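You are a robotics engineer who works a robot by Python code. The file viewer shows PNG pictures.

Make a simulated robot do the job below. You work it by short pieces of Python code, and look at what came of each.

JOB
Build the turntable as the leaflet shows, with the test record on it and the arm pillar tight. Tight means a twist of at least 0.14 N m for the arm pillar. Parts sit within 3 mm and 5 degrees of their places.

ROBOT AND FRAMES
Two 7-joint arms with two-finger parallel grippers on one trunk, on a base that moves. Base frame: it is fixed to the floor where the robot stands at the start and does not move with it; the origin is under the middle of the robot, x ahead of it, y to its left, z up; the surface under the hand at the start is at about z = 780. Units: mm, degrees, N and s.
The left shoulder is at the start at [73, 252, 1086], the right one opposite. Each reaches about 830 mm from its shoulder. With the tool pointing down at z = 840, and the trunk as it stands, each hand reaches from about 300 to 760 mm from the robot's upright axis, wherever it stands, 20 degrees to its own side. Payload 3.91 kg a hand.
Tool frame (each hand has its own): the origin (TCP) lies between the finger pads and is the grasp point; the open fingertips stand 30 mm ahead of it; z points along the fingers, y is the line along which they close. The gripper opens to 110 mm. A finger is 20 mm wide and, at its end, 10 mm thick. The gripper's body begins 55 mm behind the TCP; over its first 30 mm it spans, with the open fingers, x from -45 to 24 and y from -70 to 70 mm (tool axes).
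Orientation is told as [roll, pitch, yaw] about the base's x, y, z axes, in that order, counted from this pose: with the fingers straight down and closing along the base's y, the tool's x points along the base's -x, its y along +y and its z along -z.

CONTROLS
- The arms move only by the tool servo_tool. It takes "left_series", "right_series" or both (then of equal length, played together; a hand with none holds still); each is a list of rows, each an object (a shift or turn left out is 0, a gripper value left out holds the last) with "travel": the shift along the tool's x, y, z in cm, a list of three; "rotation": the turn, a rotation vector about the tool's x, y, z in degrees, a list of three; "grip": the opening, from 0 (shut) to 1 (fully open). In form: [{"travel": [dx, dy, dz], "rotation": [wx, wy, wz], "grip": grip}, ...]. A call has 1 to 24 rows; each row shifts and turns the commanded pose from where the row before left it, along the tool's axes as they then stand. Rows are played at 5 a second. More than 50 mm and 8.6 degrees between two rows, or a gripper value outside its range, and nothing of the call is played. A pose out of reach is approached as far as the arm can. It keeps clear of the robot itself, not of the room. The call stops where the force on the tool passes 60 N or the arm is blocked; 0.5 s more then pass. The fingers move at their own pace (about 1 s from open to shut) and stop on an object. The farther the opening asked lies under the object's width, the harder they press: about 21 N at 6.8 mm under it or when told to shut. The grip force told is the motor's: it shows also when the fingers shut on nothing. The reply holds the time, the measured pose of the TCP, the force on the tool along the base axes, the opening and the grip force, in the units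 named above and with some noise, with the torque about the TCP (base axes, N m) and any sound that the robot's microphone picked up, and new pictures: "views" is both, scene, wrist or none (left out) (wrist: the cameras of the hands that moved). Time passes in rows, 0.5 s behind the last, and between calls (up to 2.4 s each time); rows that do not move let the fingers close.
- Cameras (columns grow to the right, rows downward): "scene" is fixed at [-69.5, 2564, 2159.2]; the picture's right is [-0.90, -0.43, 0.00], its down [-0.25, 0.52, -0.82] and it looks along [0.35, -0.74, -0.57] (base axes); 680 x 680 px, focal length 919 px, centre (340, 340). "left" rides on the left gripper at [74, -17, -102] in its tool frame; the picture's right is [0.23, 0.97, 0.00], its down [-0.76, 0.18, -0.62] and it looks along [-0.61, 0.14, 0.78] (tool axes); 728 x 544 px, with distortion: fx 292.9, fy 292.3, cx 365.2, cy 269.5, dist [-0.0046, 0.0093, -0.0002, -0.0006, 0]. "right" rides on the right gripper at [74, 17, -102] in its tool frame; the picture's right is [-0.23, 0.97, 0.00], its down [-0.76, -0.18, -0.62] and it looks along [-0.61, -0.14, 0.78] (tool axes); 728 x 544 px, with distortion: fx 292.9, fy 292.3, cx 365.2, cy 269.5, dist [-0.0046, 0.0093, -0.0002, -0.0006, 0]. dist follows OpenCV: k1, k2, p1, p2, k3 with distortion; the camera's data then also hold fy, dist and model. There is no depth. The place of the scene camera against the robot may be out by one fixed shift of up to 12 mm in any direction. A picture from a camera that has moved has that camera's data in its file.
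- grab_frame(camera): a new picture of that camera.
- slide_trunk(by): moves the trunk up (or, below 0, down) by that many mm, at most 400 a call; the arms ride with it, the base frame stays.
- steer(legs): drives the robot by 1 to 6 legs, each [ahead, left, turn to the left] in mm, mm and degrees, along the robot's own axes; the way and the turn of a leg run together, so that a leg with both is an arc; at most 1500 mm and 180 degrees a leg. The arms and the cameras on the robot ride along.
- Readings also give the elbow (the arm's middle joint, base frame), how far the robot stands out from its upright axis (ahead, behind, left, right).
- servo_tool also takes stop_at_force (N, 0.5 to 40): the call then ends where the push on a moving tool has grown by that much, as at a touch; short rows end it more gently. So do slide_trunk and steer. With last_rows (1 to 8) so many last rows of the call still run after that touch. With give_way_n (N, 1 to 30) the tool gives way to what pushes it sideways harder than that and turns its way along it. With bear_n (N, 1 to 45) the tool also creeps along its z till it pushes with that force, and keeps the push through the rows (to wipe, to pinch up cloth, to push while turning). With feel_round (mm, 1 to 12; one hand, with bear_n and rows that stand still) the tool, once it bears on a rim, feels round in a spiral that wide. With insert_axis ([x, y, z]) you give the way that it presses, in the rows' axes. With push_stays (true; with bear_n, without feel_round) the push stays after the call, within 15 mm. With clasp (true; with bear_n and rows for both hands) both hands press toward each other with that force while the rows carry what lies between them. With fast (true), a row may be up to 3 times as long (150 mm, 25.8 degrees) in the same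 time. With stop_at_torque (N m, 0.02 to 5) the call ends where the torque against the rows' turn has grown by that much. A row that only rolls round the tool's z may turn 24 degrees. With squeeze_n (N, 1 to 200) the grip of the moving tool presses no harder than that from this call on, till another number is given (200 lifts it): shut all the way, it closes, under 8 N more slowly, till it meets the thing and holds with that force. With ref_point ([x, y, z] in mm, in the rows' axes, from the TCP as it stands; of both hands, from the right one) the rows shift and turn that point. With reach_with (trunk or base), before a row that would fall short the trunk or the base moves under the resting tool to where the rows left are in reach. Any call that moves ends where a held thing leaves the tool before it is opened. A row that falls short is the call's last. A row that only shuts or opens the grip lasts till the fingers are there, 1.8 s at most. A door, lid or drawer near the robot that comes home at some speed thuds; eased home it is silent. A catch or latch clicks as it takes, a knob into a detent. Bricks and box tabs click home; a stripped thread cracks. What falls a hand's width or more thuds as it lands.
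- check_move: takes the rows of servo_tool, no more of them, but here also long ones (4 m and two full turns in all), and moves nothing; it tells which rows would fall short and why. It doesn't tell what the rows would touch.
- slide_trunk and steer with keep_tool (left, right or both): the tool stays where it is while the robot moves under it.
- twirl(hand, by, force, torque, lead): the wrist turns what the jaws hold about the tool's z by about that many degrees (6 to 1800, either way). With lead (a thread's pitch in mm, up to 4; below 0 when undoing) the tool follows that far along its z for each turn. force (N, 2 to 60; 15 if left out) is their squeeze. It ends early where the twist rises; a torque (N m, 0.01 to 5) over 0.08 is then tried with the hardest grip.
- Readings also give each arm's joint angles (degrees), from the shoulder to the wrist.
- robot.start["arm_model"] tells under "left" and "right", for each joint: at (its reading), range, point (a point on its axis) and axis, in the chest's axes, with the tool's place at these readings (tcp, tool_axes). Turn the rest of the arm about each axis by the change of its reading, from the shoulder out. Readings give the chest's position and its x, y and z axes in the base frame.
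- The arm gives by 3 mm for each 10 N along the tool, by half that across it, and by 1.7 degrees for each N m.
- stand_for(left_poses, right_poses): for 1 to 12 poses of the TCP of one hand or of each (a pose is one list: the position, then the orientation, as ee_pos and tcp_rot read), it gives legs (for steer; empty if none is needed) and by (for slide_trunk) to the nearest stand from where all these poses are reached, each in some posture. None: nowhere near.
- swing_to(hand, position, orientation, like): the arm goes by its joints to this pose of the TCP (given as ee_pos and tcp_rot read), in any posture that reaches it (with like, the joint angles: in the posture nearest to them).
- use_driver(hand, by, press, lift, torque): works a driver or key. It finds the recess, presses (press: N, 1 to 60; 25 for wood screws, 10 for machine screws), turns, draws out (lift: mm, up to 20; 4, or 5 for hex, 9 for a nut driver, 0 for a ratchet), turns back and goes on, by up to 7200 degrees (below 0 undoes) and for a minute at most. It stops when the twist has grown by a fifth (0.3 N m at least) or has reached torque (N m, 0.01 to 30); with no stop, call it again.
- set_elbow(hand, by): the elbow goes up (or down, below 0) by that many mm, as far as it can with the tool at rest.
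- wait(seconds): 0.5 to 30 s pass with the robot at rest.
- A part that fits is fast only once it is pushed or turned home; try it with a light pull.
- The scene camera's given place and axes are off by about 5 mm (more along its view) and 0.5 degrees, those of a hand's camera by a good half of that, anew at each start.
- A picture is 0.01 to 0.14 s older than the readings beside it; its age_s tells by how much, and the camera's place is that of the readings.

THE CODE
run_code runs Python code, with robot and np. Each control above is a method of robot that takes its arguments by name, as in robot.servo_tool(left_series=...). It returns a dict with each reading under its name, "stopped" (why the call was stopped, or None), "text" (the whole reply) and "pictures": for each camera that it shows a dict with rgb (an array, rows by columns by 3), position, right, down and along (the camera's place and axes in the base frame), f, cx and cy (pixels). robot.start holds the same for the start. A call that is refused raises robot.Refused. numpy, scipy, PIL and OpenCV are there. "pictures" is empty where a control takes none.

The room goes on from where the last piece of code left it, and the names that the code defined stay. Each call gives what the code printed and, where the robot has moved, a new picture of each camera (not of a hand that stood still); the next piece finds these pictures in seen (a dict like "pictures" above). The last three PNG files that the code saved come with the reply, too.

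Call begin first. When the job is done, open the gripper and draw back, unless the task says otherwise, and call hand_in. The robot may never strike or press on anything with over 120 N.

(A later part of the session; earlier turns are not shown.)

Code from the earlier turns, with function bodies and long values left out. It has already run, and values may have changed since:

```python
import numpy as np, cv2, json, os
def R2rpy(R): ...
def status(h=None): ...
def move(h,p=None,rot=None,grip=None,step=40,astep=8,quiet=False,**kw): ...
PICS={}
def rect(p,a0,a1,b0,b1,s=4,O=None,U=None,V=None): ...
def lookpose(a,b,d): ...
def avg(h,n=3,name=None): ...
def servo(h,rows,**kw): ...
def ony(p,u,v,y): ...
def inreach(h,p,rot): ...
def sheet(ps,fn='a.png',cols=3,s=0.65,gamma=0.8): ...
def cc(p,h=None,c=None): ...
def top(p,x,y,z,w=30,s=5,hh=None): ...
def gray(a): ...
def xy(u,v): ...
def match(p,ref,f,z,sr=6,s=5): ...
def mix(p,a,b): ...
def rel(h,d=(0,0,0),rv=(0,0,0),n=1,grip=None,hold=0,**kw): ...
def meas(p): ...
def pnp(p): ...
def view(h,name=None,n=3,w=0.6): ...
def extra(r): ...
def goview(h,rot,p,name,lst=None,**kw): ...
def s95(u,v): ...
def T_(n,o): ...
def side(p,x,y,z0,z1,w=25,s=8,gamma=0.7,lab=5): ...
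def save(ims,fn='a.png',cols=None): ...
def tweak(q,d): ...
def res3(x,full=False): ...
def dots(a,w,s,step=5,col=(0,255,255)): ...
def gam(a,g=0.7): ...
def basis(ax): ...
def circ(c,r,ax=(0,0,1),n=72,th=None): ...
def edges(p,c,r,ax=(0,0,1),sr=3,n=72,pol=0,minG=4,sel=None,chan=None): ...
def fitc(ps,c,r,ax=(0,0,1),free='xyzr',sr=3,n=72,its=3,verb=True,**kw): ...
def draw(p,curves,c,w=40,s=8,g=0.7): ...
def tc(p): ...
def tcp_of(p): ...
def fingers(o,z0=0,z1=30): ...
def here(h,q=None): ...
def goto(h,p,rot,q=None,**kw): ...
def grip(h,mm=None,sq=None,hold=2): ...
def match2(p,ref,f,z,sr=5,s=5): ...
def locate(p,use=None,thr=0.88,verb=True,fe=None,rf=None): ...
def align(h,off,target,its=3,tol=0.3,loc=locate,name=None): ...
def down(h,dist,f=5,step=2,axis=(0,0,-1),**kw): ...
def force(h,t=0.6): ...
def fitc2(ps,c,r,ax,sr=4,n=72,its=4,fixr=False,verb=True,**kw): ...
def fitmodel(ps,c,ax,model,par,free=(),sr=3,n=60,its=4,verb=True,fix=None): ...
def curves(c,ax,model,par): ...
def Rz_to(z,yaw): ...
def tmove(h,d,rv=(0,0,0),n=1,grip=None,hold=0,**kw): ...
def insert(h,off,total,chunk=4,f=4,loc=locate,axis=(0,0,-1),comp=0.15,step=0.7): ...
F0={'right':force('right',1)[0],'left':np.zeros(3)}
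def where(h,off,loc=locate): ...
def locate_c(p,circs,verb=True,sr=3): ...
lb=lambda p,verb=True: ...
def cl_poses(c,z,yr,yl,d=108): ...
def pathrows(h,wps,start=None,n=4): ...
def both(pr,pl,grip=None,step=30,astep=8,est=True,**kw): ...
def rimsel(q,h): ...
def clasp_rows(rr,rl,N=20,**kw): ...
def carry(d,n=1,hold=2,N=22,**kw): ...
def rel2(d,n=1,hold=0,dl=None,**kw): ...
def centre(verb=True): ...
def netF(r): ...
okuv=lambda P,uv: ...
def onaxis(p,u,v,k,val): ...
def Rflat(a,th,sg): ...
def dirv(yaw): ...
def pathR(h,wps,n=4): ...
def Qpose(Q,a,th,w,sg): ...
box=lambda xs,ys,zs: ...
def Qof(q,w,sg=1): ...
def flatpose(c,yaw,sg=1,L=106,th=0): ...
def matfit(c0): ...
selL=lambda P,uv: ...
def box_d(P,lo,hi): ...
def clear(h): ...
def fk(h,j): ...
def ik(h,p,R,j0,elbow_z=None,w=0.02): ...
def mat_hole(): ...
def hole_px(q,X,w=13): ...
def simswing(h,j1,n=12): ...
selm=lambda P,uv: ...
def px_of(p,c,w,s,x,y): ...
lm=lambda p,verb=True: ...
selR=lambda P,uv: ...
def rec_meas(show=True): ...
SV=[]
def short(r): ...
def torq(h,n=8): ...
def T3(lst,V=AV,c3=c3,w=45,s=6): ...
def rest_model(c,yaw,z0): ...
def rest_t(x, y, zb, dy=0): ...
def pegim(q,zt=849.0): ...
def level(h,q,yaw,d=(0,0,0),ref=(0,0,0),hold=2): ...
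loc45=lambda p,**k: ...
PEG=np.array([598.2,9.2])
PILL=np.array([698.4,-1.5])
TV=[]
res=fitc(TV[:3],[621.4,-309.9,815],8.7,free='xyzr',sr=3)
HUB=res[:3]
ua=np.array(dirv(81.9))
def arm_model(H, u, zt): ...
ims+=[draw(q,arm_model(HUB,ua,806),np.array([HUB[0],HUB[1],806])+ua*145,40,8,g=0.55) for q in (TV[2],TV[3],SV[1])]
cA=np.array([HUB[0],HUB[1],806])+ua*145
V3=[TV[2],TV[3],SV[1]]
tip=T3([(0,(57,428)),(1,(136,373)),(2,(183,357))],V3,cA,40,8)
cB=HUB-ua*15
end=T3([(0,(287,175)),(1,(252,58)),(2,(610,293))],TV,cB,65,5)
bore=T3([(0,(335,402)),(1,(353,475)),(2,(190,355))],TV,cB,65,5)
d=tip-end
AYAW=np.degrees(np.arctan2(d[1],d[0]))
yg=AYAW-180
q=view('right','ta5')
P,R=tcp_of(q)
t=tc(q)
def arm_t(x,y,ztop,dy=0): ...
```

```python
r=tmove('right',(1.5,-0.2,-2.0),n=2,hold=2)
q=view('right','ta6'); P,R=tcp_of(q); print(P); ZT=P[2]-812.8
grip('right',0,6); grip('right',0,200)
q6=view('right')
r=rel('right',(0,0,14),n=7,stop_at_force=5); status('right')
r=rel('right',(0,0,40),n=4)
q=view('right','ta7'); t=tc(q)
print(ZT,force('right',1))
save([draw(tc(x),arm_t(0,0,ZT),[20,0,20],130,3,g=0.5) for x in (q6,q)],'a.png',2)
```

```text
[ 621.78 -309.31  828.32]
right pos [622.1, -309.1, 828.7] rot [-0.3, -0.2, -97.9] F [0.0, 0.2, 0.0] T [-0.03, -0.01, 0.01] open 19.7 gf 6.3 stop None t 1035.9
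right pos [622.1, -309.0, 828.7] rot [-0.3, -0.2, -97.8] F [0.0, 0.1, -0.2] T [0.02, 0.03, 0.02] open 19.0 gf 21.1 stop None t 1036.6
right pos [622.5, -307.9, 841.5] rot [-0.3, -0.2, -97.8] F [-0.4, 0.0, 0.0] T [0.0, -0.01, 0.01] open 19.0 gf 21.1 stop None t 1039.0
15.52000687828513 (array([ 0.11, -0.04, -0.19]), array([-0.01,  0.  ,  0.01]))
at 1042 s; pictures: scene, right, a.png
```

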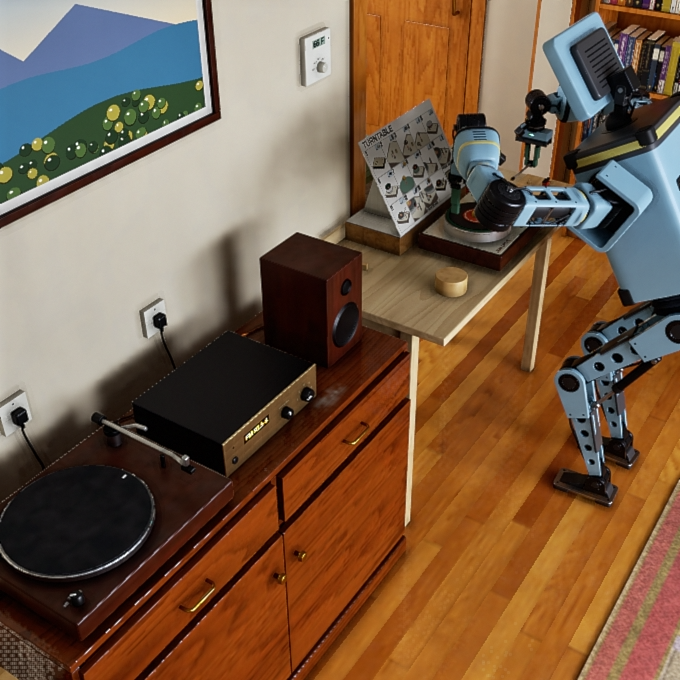

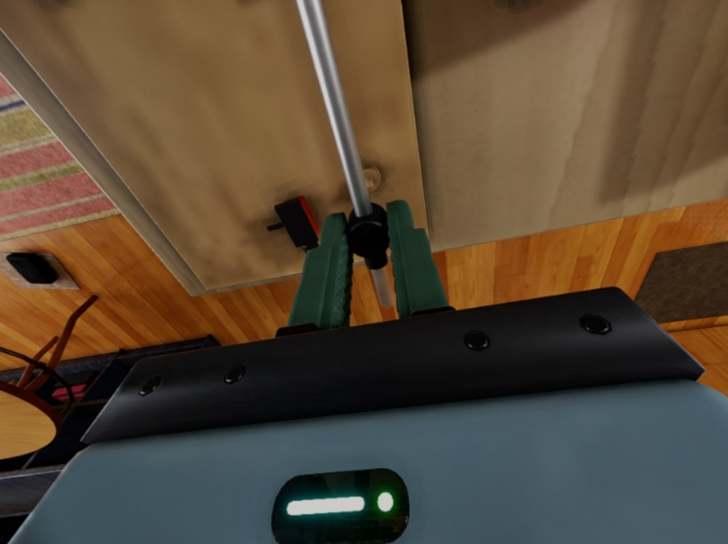

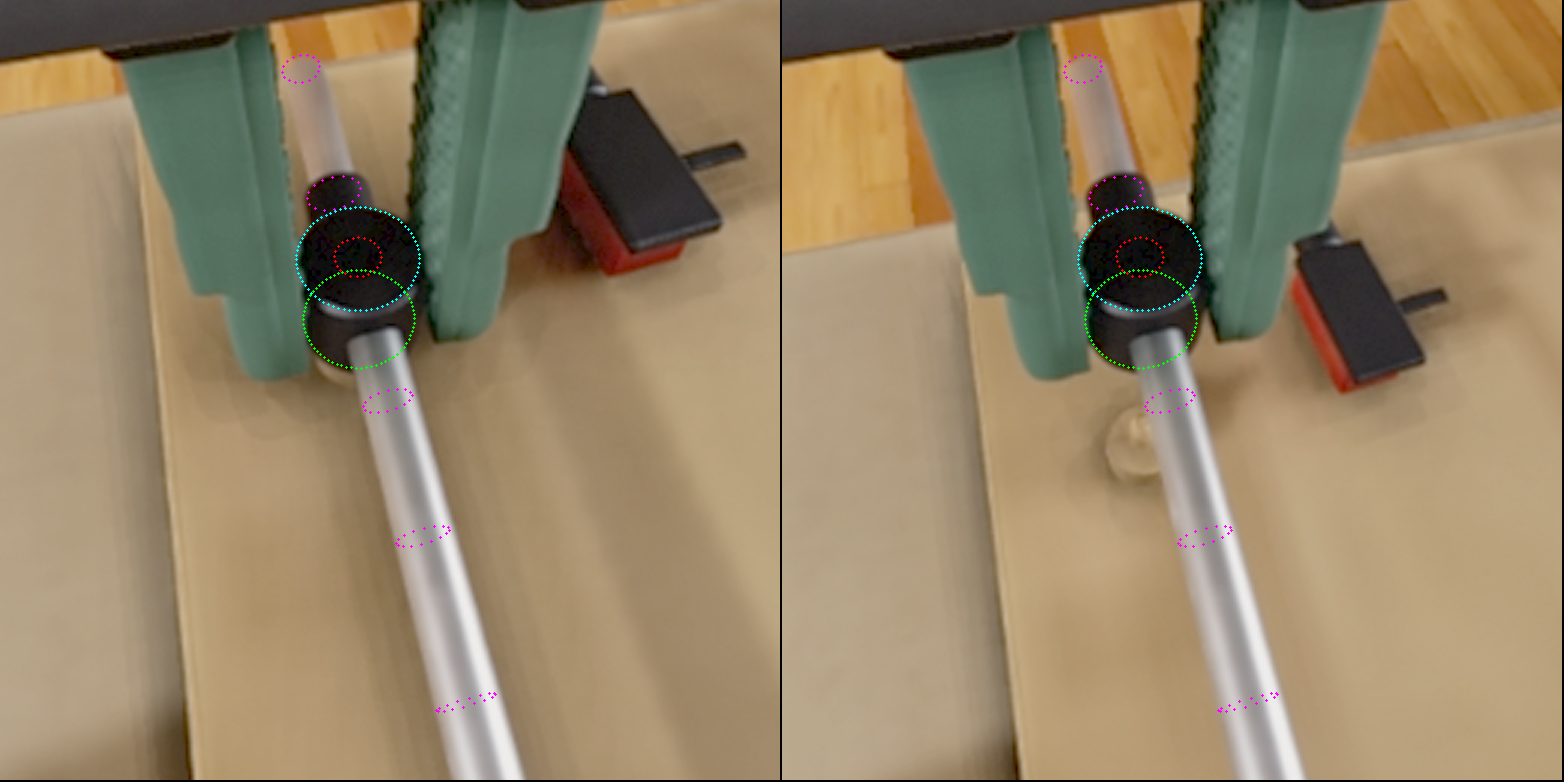

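```python
ARMYAW=np.degrees(np.arctan2(*(PILL-PEG)[::-1])); print(ARMYAW)
r=rel('right',(0,0,95),n=5)
move('right',[650,-150,978],[0,0,-50],step=25,astep=5)
move('right',[PILL[0]-45,PILL[1]+5,975],[0,0,ARMYAW],step=25,astep=5)
qa=view('right','ta8')
move('right',[PILL[0],PILL[1],975],[0,0,ARMYAW],step=15)
move('right',[PILL[0],PILL[1],955],[0,0,ARMYAW],step=8)
q=view('right','ta9'); P,R=tcp_of(q); print(P,R2rpy(R))
res=fitc([q],[PILL[0],PILL[1],883],11.5,free='xy',sr=3)
b=P+R@np.array([-0.5,0,34.5]); print(b, res[:2]-b[:2])
save([draw(q,[circ(res[:3],11.5),circ([b[0],b[1],883],12),circ([b[0],b[1],902],3,n=24),circ(b,9.5),circ([b[0],b[1],840],14)],[b[0],b[1],890],45,9,g=0.55),
      draw(qa,rest_model(PEG,83.3,840),[PEG[0]+10,PEG[1],900],90,4,g=0.55)],'a.png',2)
```

```text
-6.095312645067053
right pos [647.4, -148.0, 979.5] rot [0.0, -0.3, -49.5] F [-0.1, -1.1, -0.9] T [-0.02, -0.02, -0.01] open 19.0 gf 20.7 stop None t 1045.7
right pos [653.8, 2.8, 975.2] rot [0.1, 0.0, -6.6] F [-0.6, -0.7, 0.1] T [-0.01, -0.03, -0.02] open 19.0 gf 20.6 stop None t 1047.9
right pos [699.6, -1.3, 974.0] rot [0.5, -0.2, -5.6] F [-1.2, -0.7, -0.6] T [0.04, 0.02, -0.01] open 19.0 gf 21.2 stop None t 1049.6
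right pos [698.8, -1.6, 954.7] rot [-0.3, 0.1, -6.4] F [0.1, -0.1, -0.7] T [-0.01, -0.03, 0.01] open 19.0 gf 20.7 stop None t 1050.6
[698.83  -1.17 954.83] [-0.39  0.11 -6.37]
circle [698.47  -1.49 883.    11.5 ] n 39 med 0.17
[699.23  -1.45 920.33] [-0.76 -0.04]
at 1051 s; pictures: scene, right, a.png
```

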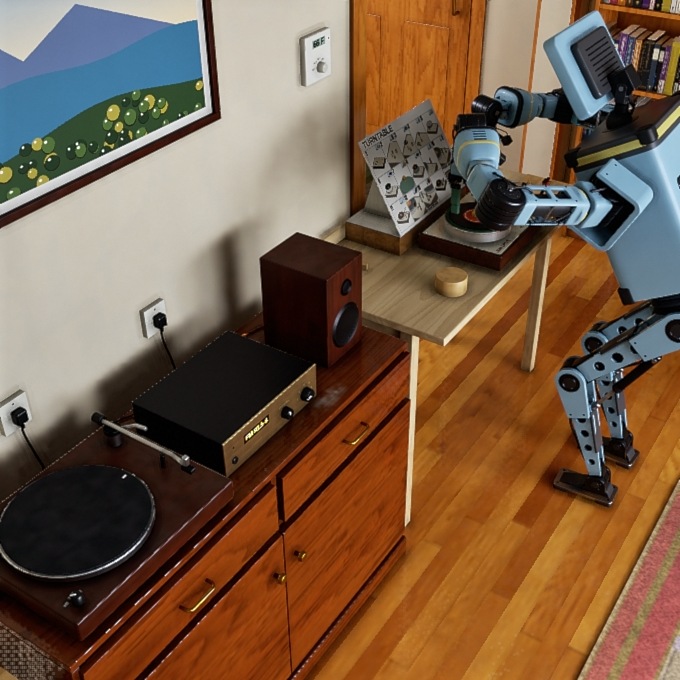

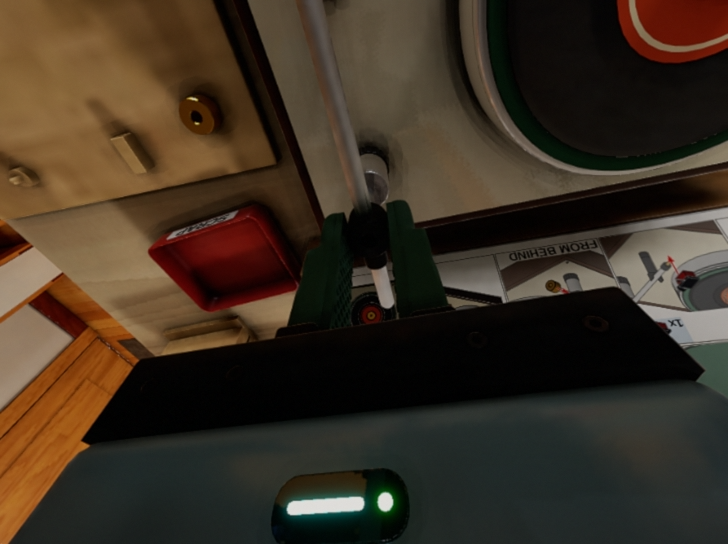

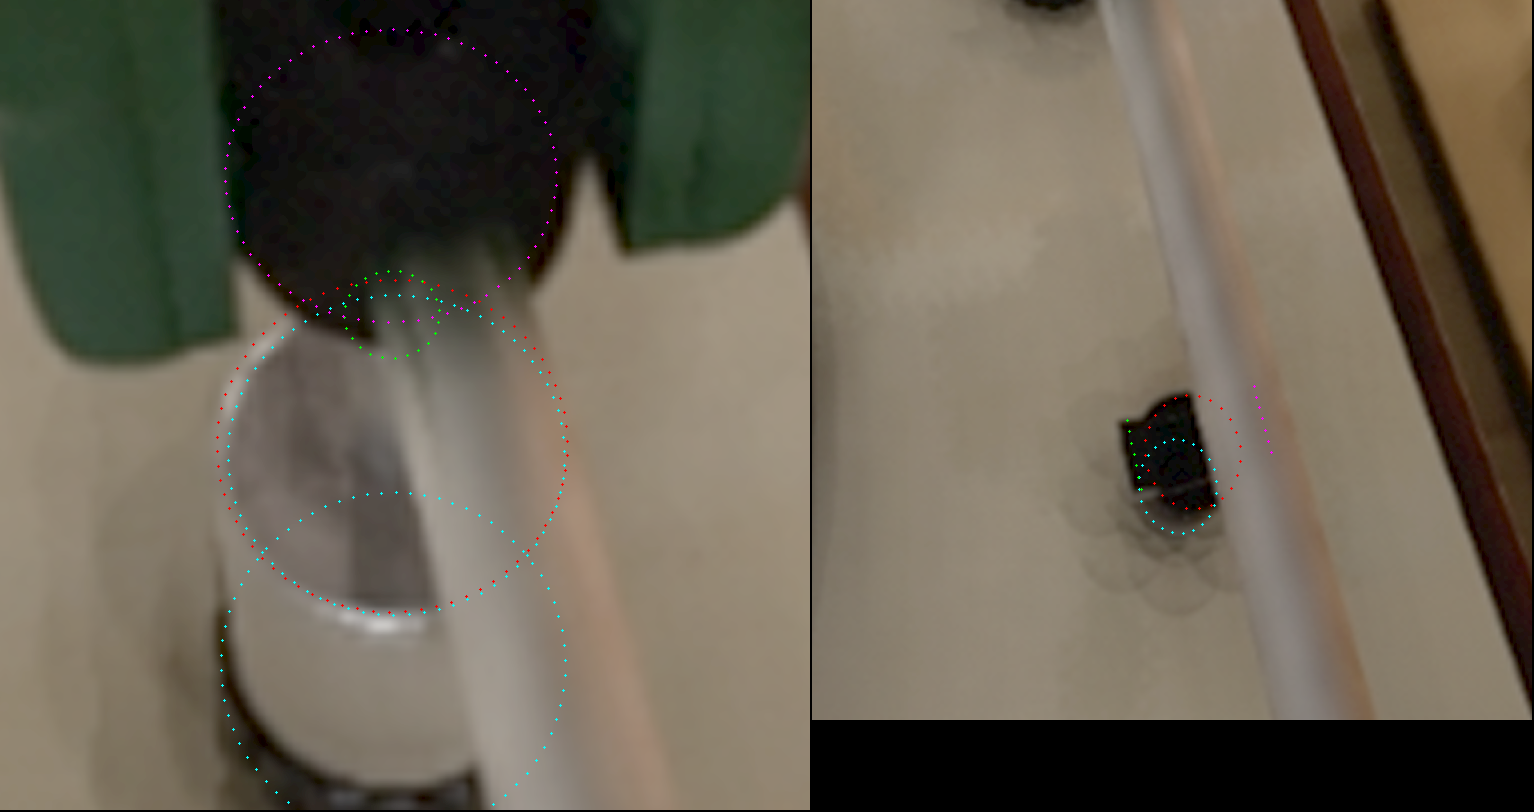

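```python
r=level('right',q,-6.4,(-0.45,0,-12),(0,0,35))
def hubchk(q):
    P,R=tcp_of(q); res=fitc([q],[PILL[0],PILL[1],883],11.5,free='xy',sr=3,verb=False); b=P+R@np.array([-0.2,0,35.5]); print('hub foot',np.round(b,2),'rot',np.round(R2rpy(R),2),'pillar-hub',np.round(res[:2]-b[:2],2))
    return res[:2]-b[:2], draw(q,[circ(res[:3],11.5),circ([b[0],b[1],883],12),circ(b,10),circ([b[0],b[1],840],14)],[b[0],b[1],890],45,8,g=0.55)
e,im0=hubchk(view('right'))
F0['right']=force('right',1)[0]; print(F0['right'])
r=down('right',10.5,f=4,step=0.7)
print(force('right',0.8))
e,im1=hubchk(view('right','ta10'))
save([im0,im1],'a.png',2)
```

```text
hub foot [698.36  -1.98 907.36] rot [ 0.2   0.05 -6.28] pillar-hub [ 1.   -0.06]
[ 0.09  0.18 -0.25]
  >> stopped in row 12 (right hand): the force on the tool changed by as much as was asked; the commanded pose now lies on the row's line, as far along as the tool got
right pos [697.0, -2.0, 937.7] rot [0.2, 0.1, -6.3] F [0.2, 0.1, 0.2] T [0.02, -0.01, 0.01] open 19.0 gf 21.2 stop stopped in row 12 (right hand): the force on the tool changed by as much as was asked; the commanded pose now lies on the row's line, as far along as the tool got t 1056.6
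(array([ 0.28, -0.32,  0.17]), array([0.02, 0.  , 0.  ]))
hub foot [697.79  -1.7  902.71] rot [ 0.19  0.06 -6.26] pillar-hub [1.1  0.48]
at 1058 s; pictures: scene, right, a.png
```

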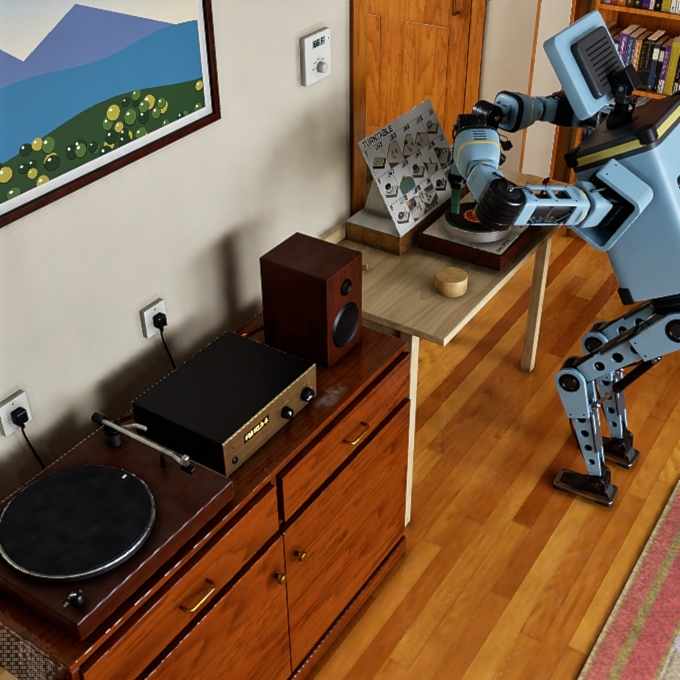

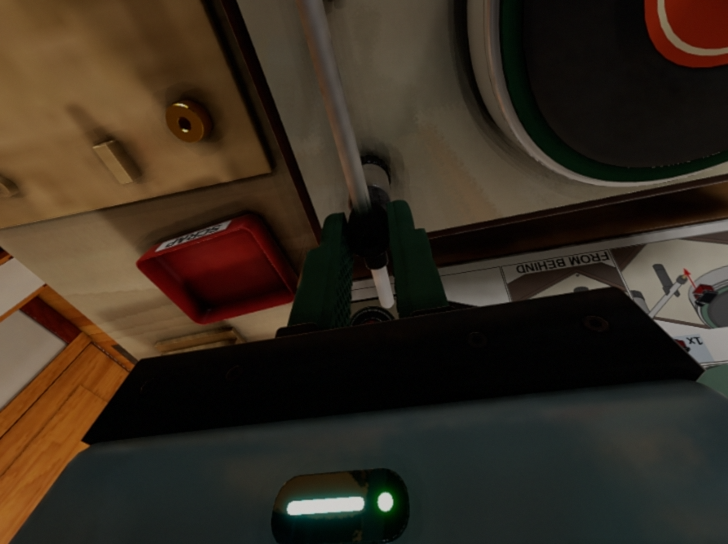

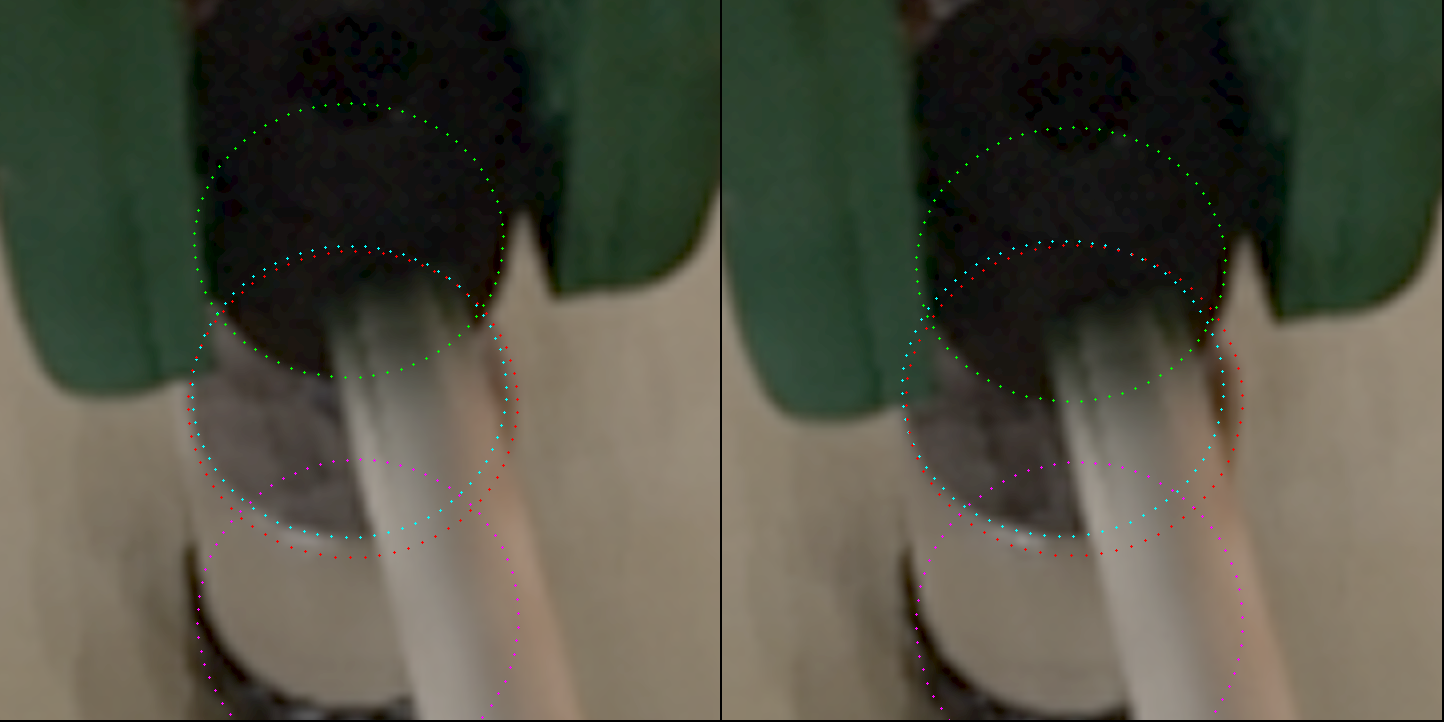

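```python
r=rel('right',(0.9,0.55,1.5),n=2,hold=3)
e,im0=hubchk(view('right'))
r=down('right',7.7,f=4,step=0.7)
print(force('right',0.8))
e,im1=hubchk(view('right','ta10'))
save([im0,im1],'a.png',2)
```

```text
hub foot [698.55  -2.02 903.87] rot [ 0.18  0.05 -6.3 ] pillar-hub [-0.6  -0.51]
right pos [699.4, -0.5, 934.0] rot [0.3, -0.1, -6.3] F [2.5, -0.1, 0.6] T [-0.02, -0.11, 0.01] open 19.0 gf 21.1 stop None t 1062.2
(array([ 2.61, -0.01,  0.68]), array([-0.02, -0.12, -0.02]))
hub foot [700.06  -1.82 898.07] rot [ 0.27 -0.13 -6.3 ] pillar-hub [-0.59 -0.3 ]
at 1064 s; pictures: scene, right, a.png
```

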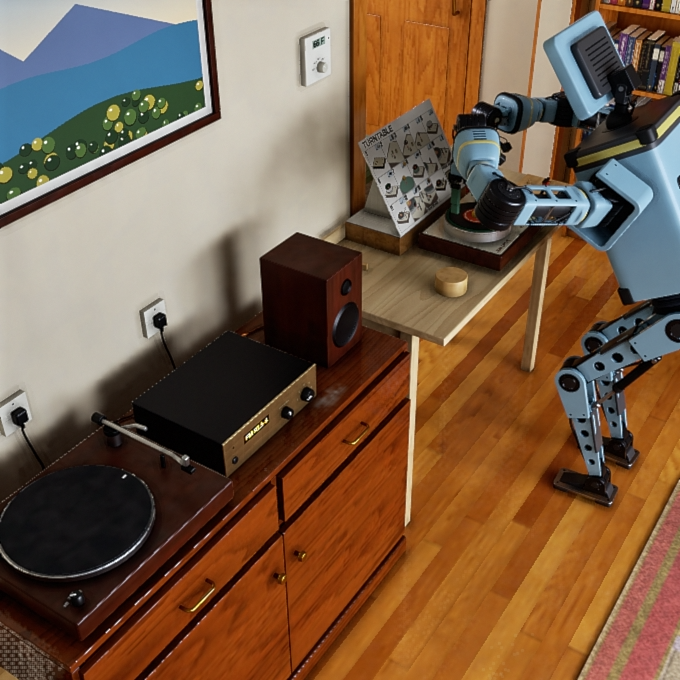

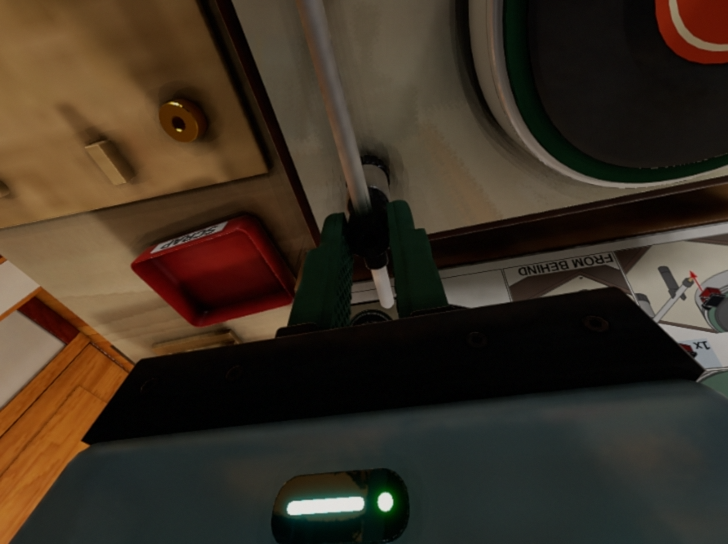

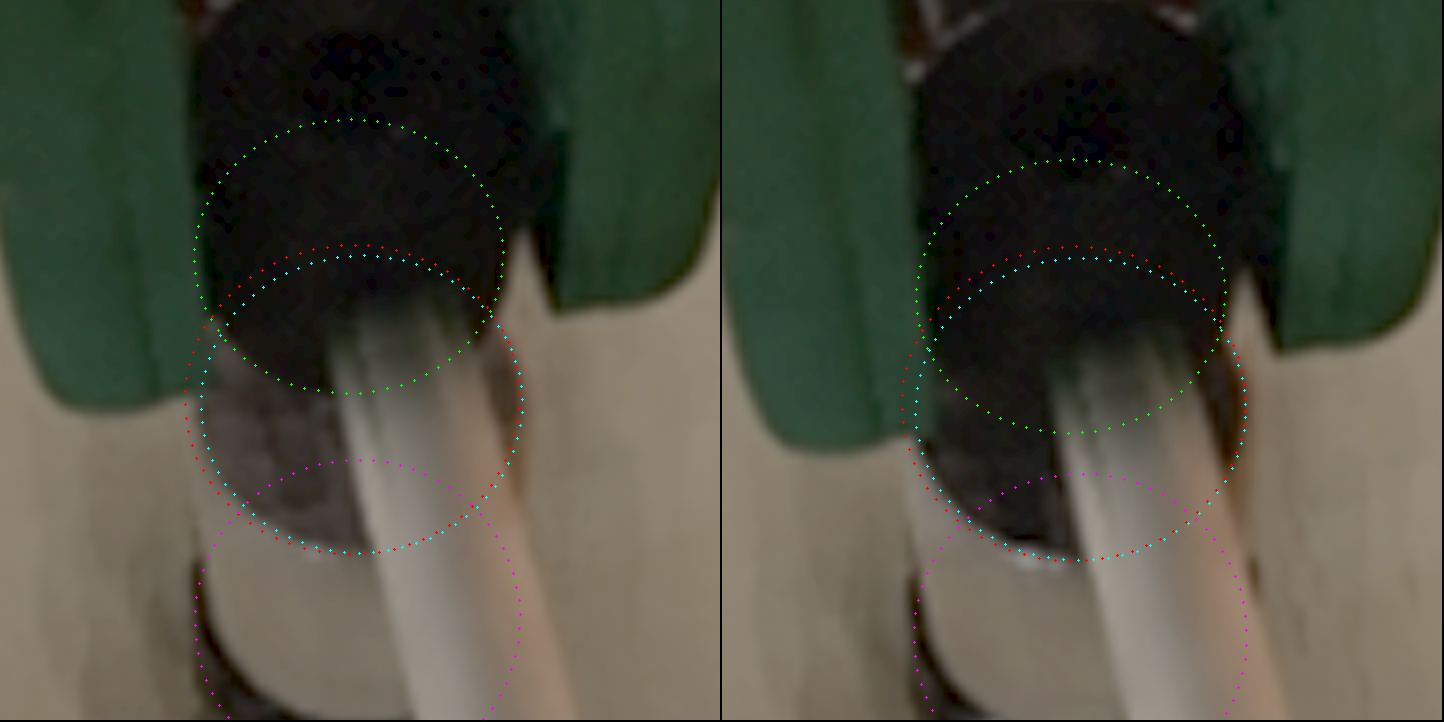

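```python
for i in range(6):
    F,T=force('right',0.6); F=F-F0['right']
    r=rel('right',(0.15*F[0],0.15*F[1],0),n=1,hold=1)
    r=down('right',3.5,f=4,step=0.7)
    F,T,e=torq('right',2); P=tcp_of(view('right',n=1,w=0.5))[0]
    print(i,'foot',round(P[2]-35.5,1),F,T)
    if r['stopped'] or F[2]>3: break
e,im1=hubchk(view('right','ta11'))
save([im1],'a.png',2)
```

```text
right pos [699.1, -1.1, 928.6] rot [0.2, 0.1, -6.3] F [0.1, -0.5, -0.3] T [-0.02, -0.01, 0.04] open 19.0 gf 20.8 stop None t 1066.1
0 foot 892.9 [ 0.14 -0.15 -0.1 ] [-0.01  0.    0.02]
right pos [698.6, -1.8, 925.9] rot [0.3, 0.0, -6.3] F [0.9, -0.9, 0.3] T [-0.02, -0.03, -0.02] open 19.0 gf 20.7 stop None t 1070.0
1 foot 890.2 [2.24 0.3  0.78] [-0.02 -0.06  0.01]
right pos [700.0, -1.1, 922.2] rot [0.2, 0.1, -6.3] F [-0.4, -0.2, -1.2] T [0.0, -0.02, 0.04] open 19.0 gf 21.3 stop None t 1074.1
2 foot 887.0 [ 0.07  0.12 -0.4 ] [-0.01 -0.03  0.01]
right pos [699.5, -2.0, 918.6] rot [0.2, 0.1, -6.3] F [-0.3, -0.2, 0.2] T [0.02, -0.02, 0.01] open 19.0 gf 20.8 stop None t 1078.1
3 foot 883.0 [-0.22  0.29 -0.13] [ 0.03 -0.01  0.01]
  >> stopped in row 5 (right hand): the force on the tool changed by as much as was asked; the commanded pose now lies on the row's line, as far along as the tool got
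right pos [699.5, -2.0, 918.6] rot [0.2, 0.1, -6.3] F [-0.1, -0.5, -0.3] T [-0.02, -0.02, 0.02] open 19.0 gf 20.5 stop stopped in row 5 (right hand): the force on the tool changed by as much as was asked; the commanded pose now lies on the row's line, as far along as the tool got t 1082.2
4 foot 883.0 [0.04 0.08 0.17] [0.   0.01 0.01]
hub foot [700.08  -1.34 882.99] rot [ 0.24  0.06 -6.28] pillar-hub [-1.15 -0.58]
at 1084 s; pictures: scene, right, a.png
```

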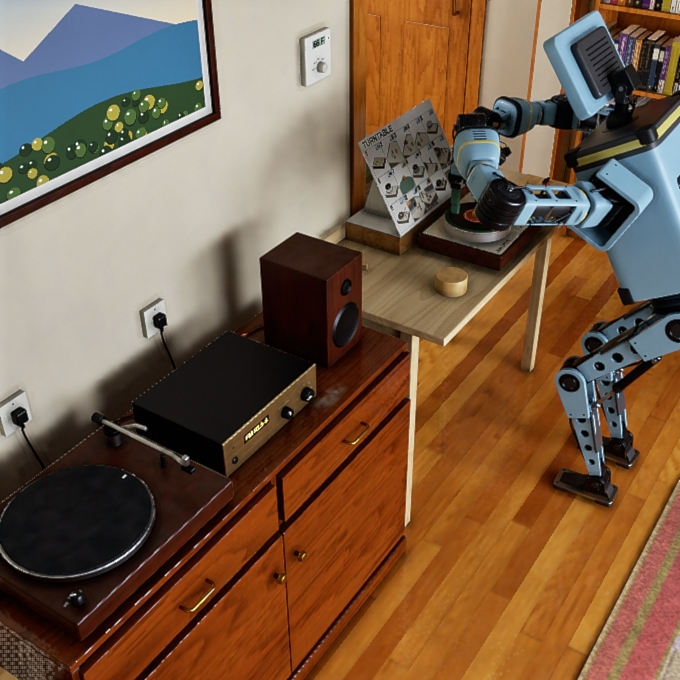

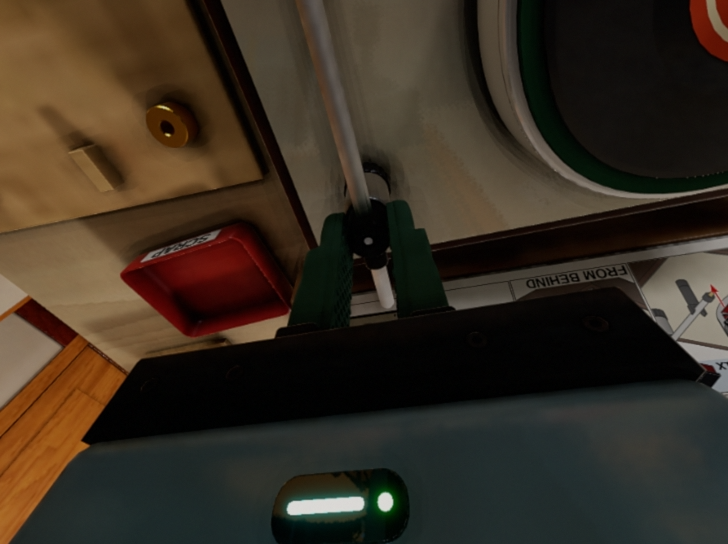

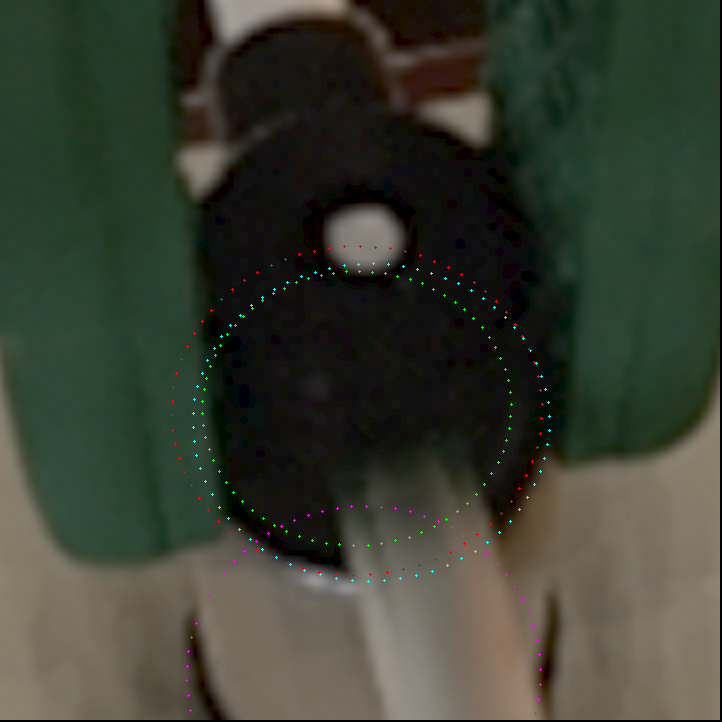

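```python
r=down('right',5,f=9,step=0.5)
print(tcp_of(view('right',n=1))[0][2]-35.5)
grip('right',34)
r=rel('right',(0,0,45),n=5)
grip('right',90)
GV=[]
goview('right',[0,0,-7],[660,5,960],'tb0',GV)
goview('right',[0,0,-7],[590,12,950],'tb1',GV)
goview('right',[0,0,-97],[580,-5,950],'tb2',GV)
goview('right',[0,0,-97],[680,-10,955],'tb3',GV)
save([np.ascontiguousarray(gam(q['rgb'],0.6)[::-1,::-1]) for q in GV],'a.png',2)
```

```text
>> stopped in row 10 (right hand): the force on the tool changed by as much as was asked; the commanded pose now lies on the row's line, as far along as the tool got
right pos [699.1, -2.1, 918.5] rot [0.2, 0.0, -6.3] F [1.2, 0.4, -0.3] T [0.02, -0.01, 0.01] open 19.0 gf 21.2 stop stopped in row 10 (right hand): the force on the tool changed by as much as was asked; the commanded pose now lies on the row's line, as far along as the tool got t 1087.1
883.4144151867458
right pos [699.1, -2.2, 918.6] rot [0.2, 0.1, -6.3] F [0.8, -0.2, -0.7] T [0.02, -0.02, 0.03] open 34.0 gf 0.0 stop None t 1088.6
right pos [698.7, -1.0, 961.8] rot [0.2, 0.1, -6.3] F [0.3, -0.2, 0.8] T [0.01, 0.03, 0.01] open 89.9 gf 0.1 stop None t 1091.5
right pos [661.0, 5.4, 959.6] rot [-0.1, 0.0, -7.4] F [0.8, 0.0, -0.1] T [0.02, 0.04, 0.01] open 89.9 gf 0.0 stop None t 1092.3
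[517.6, -260.2, 1092.3]
right pos [589.0, 10.6, 949.4] rot [0.0, -0.2, -6.6] F [0.2, 0.4, 0.2] T [0.03, 0.01, -0.03] open 89.9 gf 0.2 stop None t 1093.7
[508.0, -280.6, 1081.9]
right pos [581.1, -4.5, 951.0] rot [0.0, -0.1, -97.3] F [0.0, 0.6, -0.2] T [0.0, -0.03, -0.03] open 89.9 gf 0.0 stop None t 1097.0
[502.7, -294.9, 1085.2]
right pos [678.0, -9.9, 954.3] rot [-0.1, 0.0, -96.8] F [-0.1, 0.0, 0.2] T [0.01, -0.02, 0.02] open 89.9 gf 0.1 stop None t 1098.7
[517.4, -270.8, 1093.9]
at 1099 s; pictures: scene, right, a.png
```

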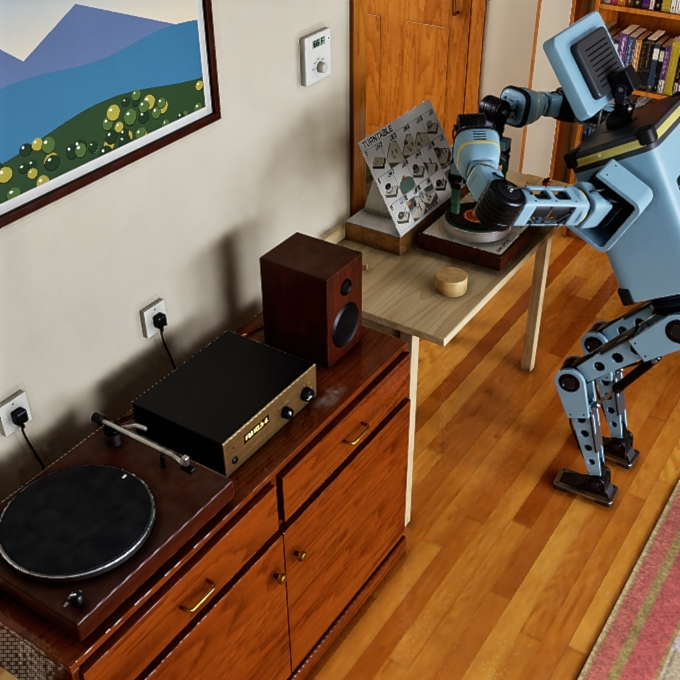

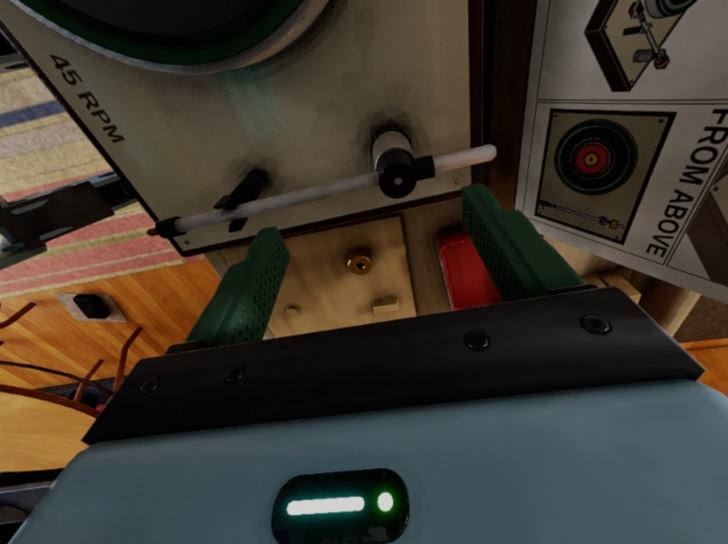

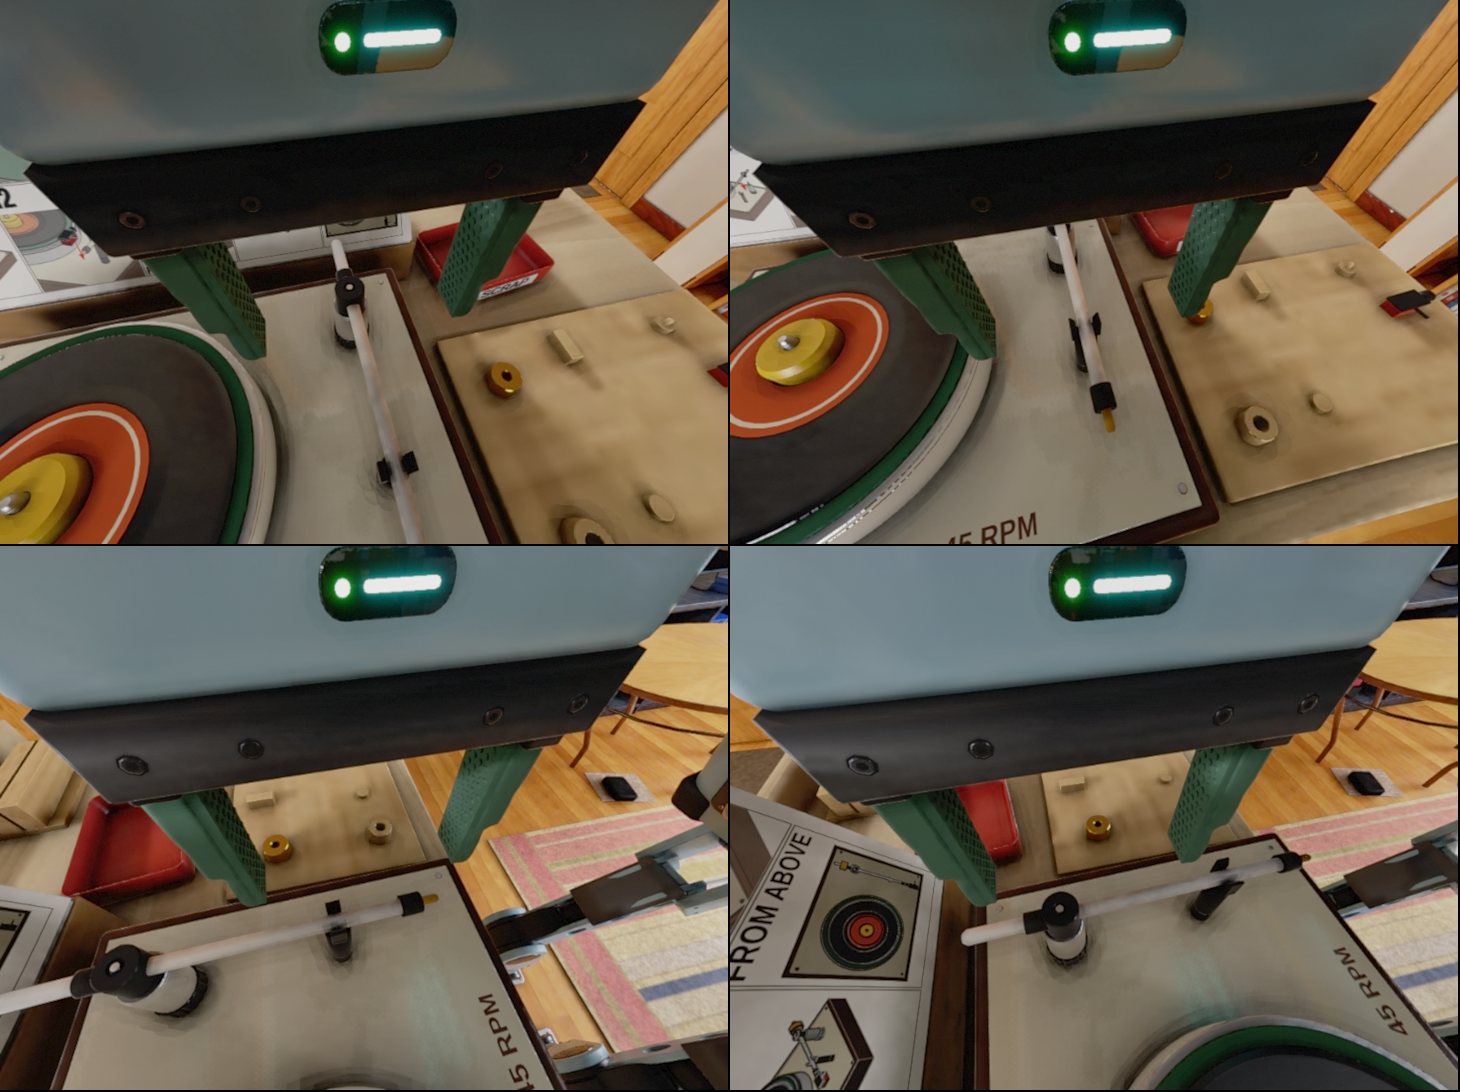

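```python
HV=[TV[0],TV[1],TV[2],TV[3],PICS['ta7'],PICS['pi3']]
cH=[566,-322,798]
save([draw(q,[],cH,45,7,g=0.5) for q in HV],'a.png',3)
ue=np.array(dirv(173.6)); cT=np.array([PILL[0],PILL[1],893])+ue*150; cE=np.array([PILL[0],PILL[1],893])-ue*38
def arm_w(H=PILL,u=ue,zt=893):
    A=np.array([H[0],H[1],zt]); return [np.vstack([circ(A+u*s_,r_,u,16) for s_,r_ in [(-53,2.5),(-20,4.8),(136,5),(147,5),(157.8,1.5)]])]
save([draw(q,arm_w(),cT,35,8,g=0.55) for q in (GV[1],GV[2],GV[3])]+[draw(q,arm_w(),cE,45,6,g=0.55) for q in (GV[0],GV[3])],'b.png',3)
```

```text
at 1099 s; pictures: a.png, b.png
```

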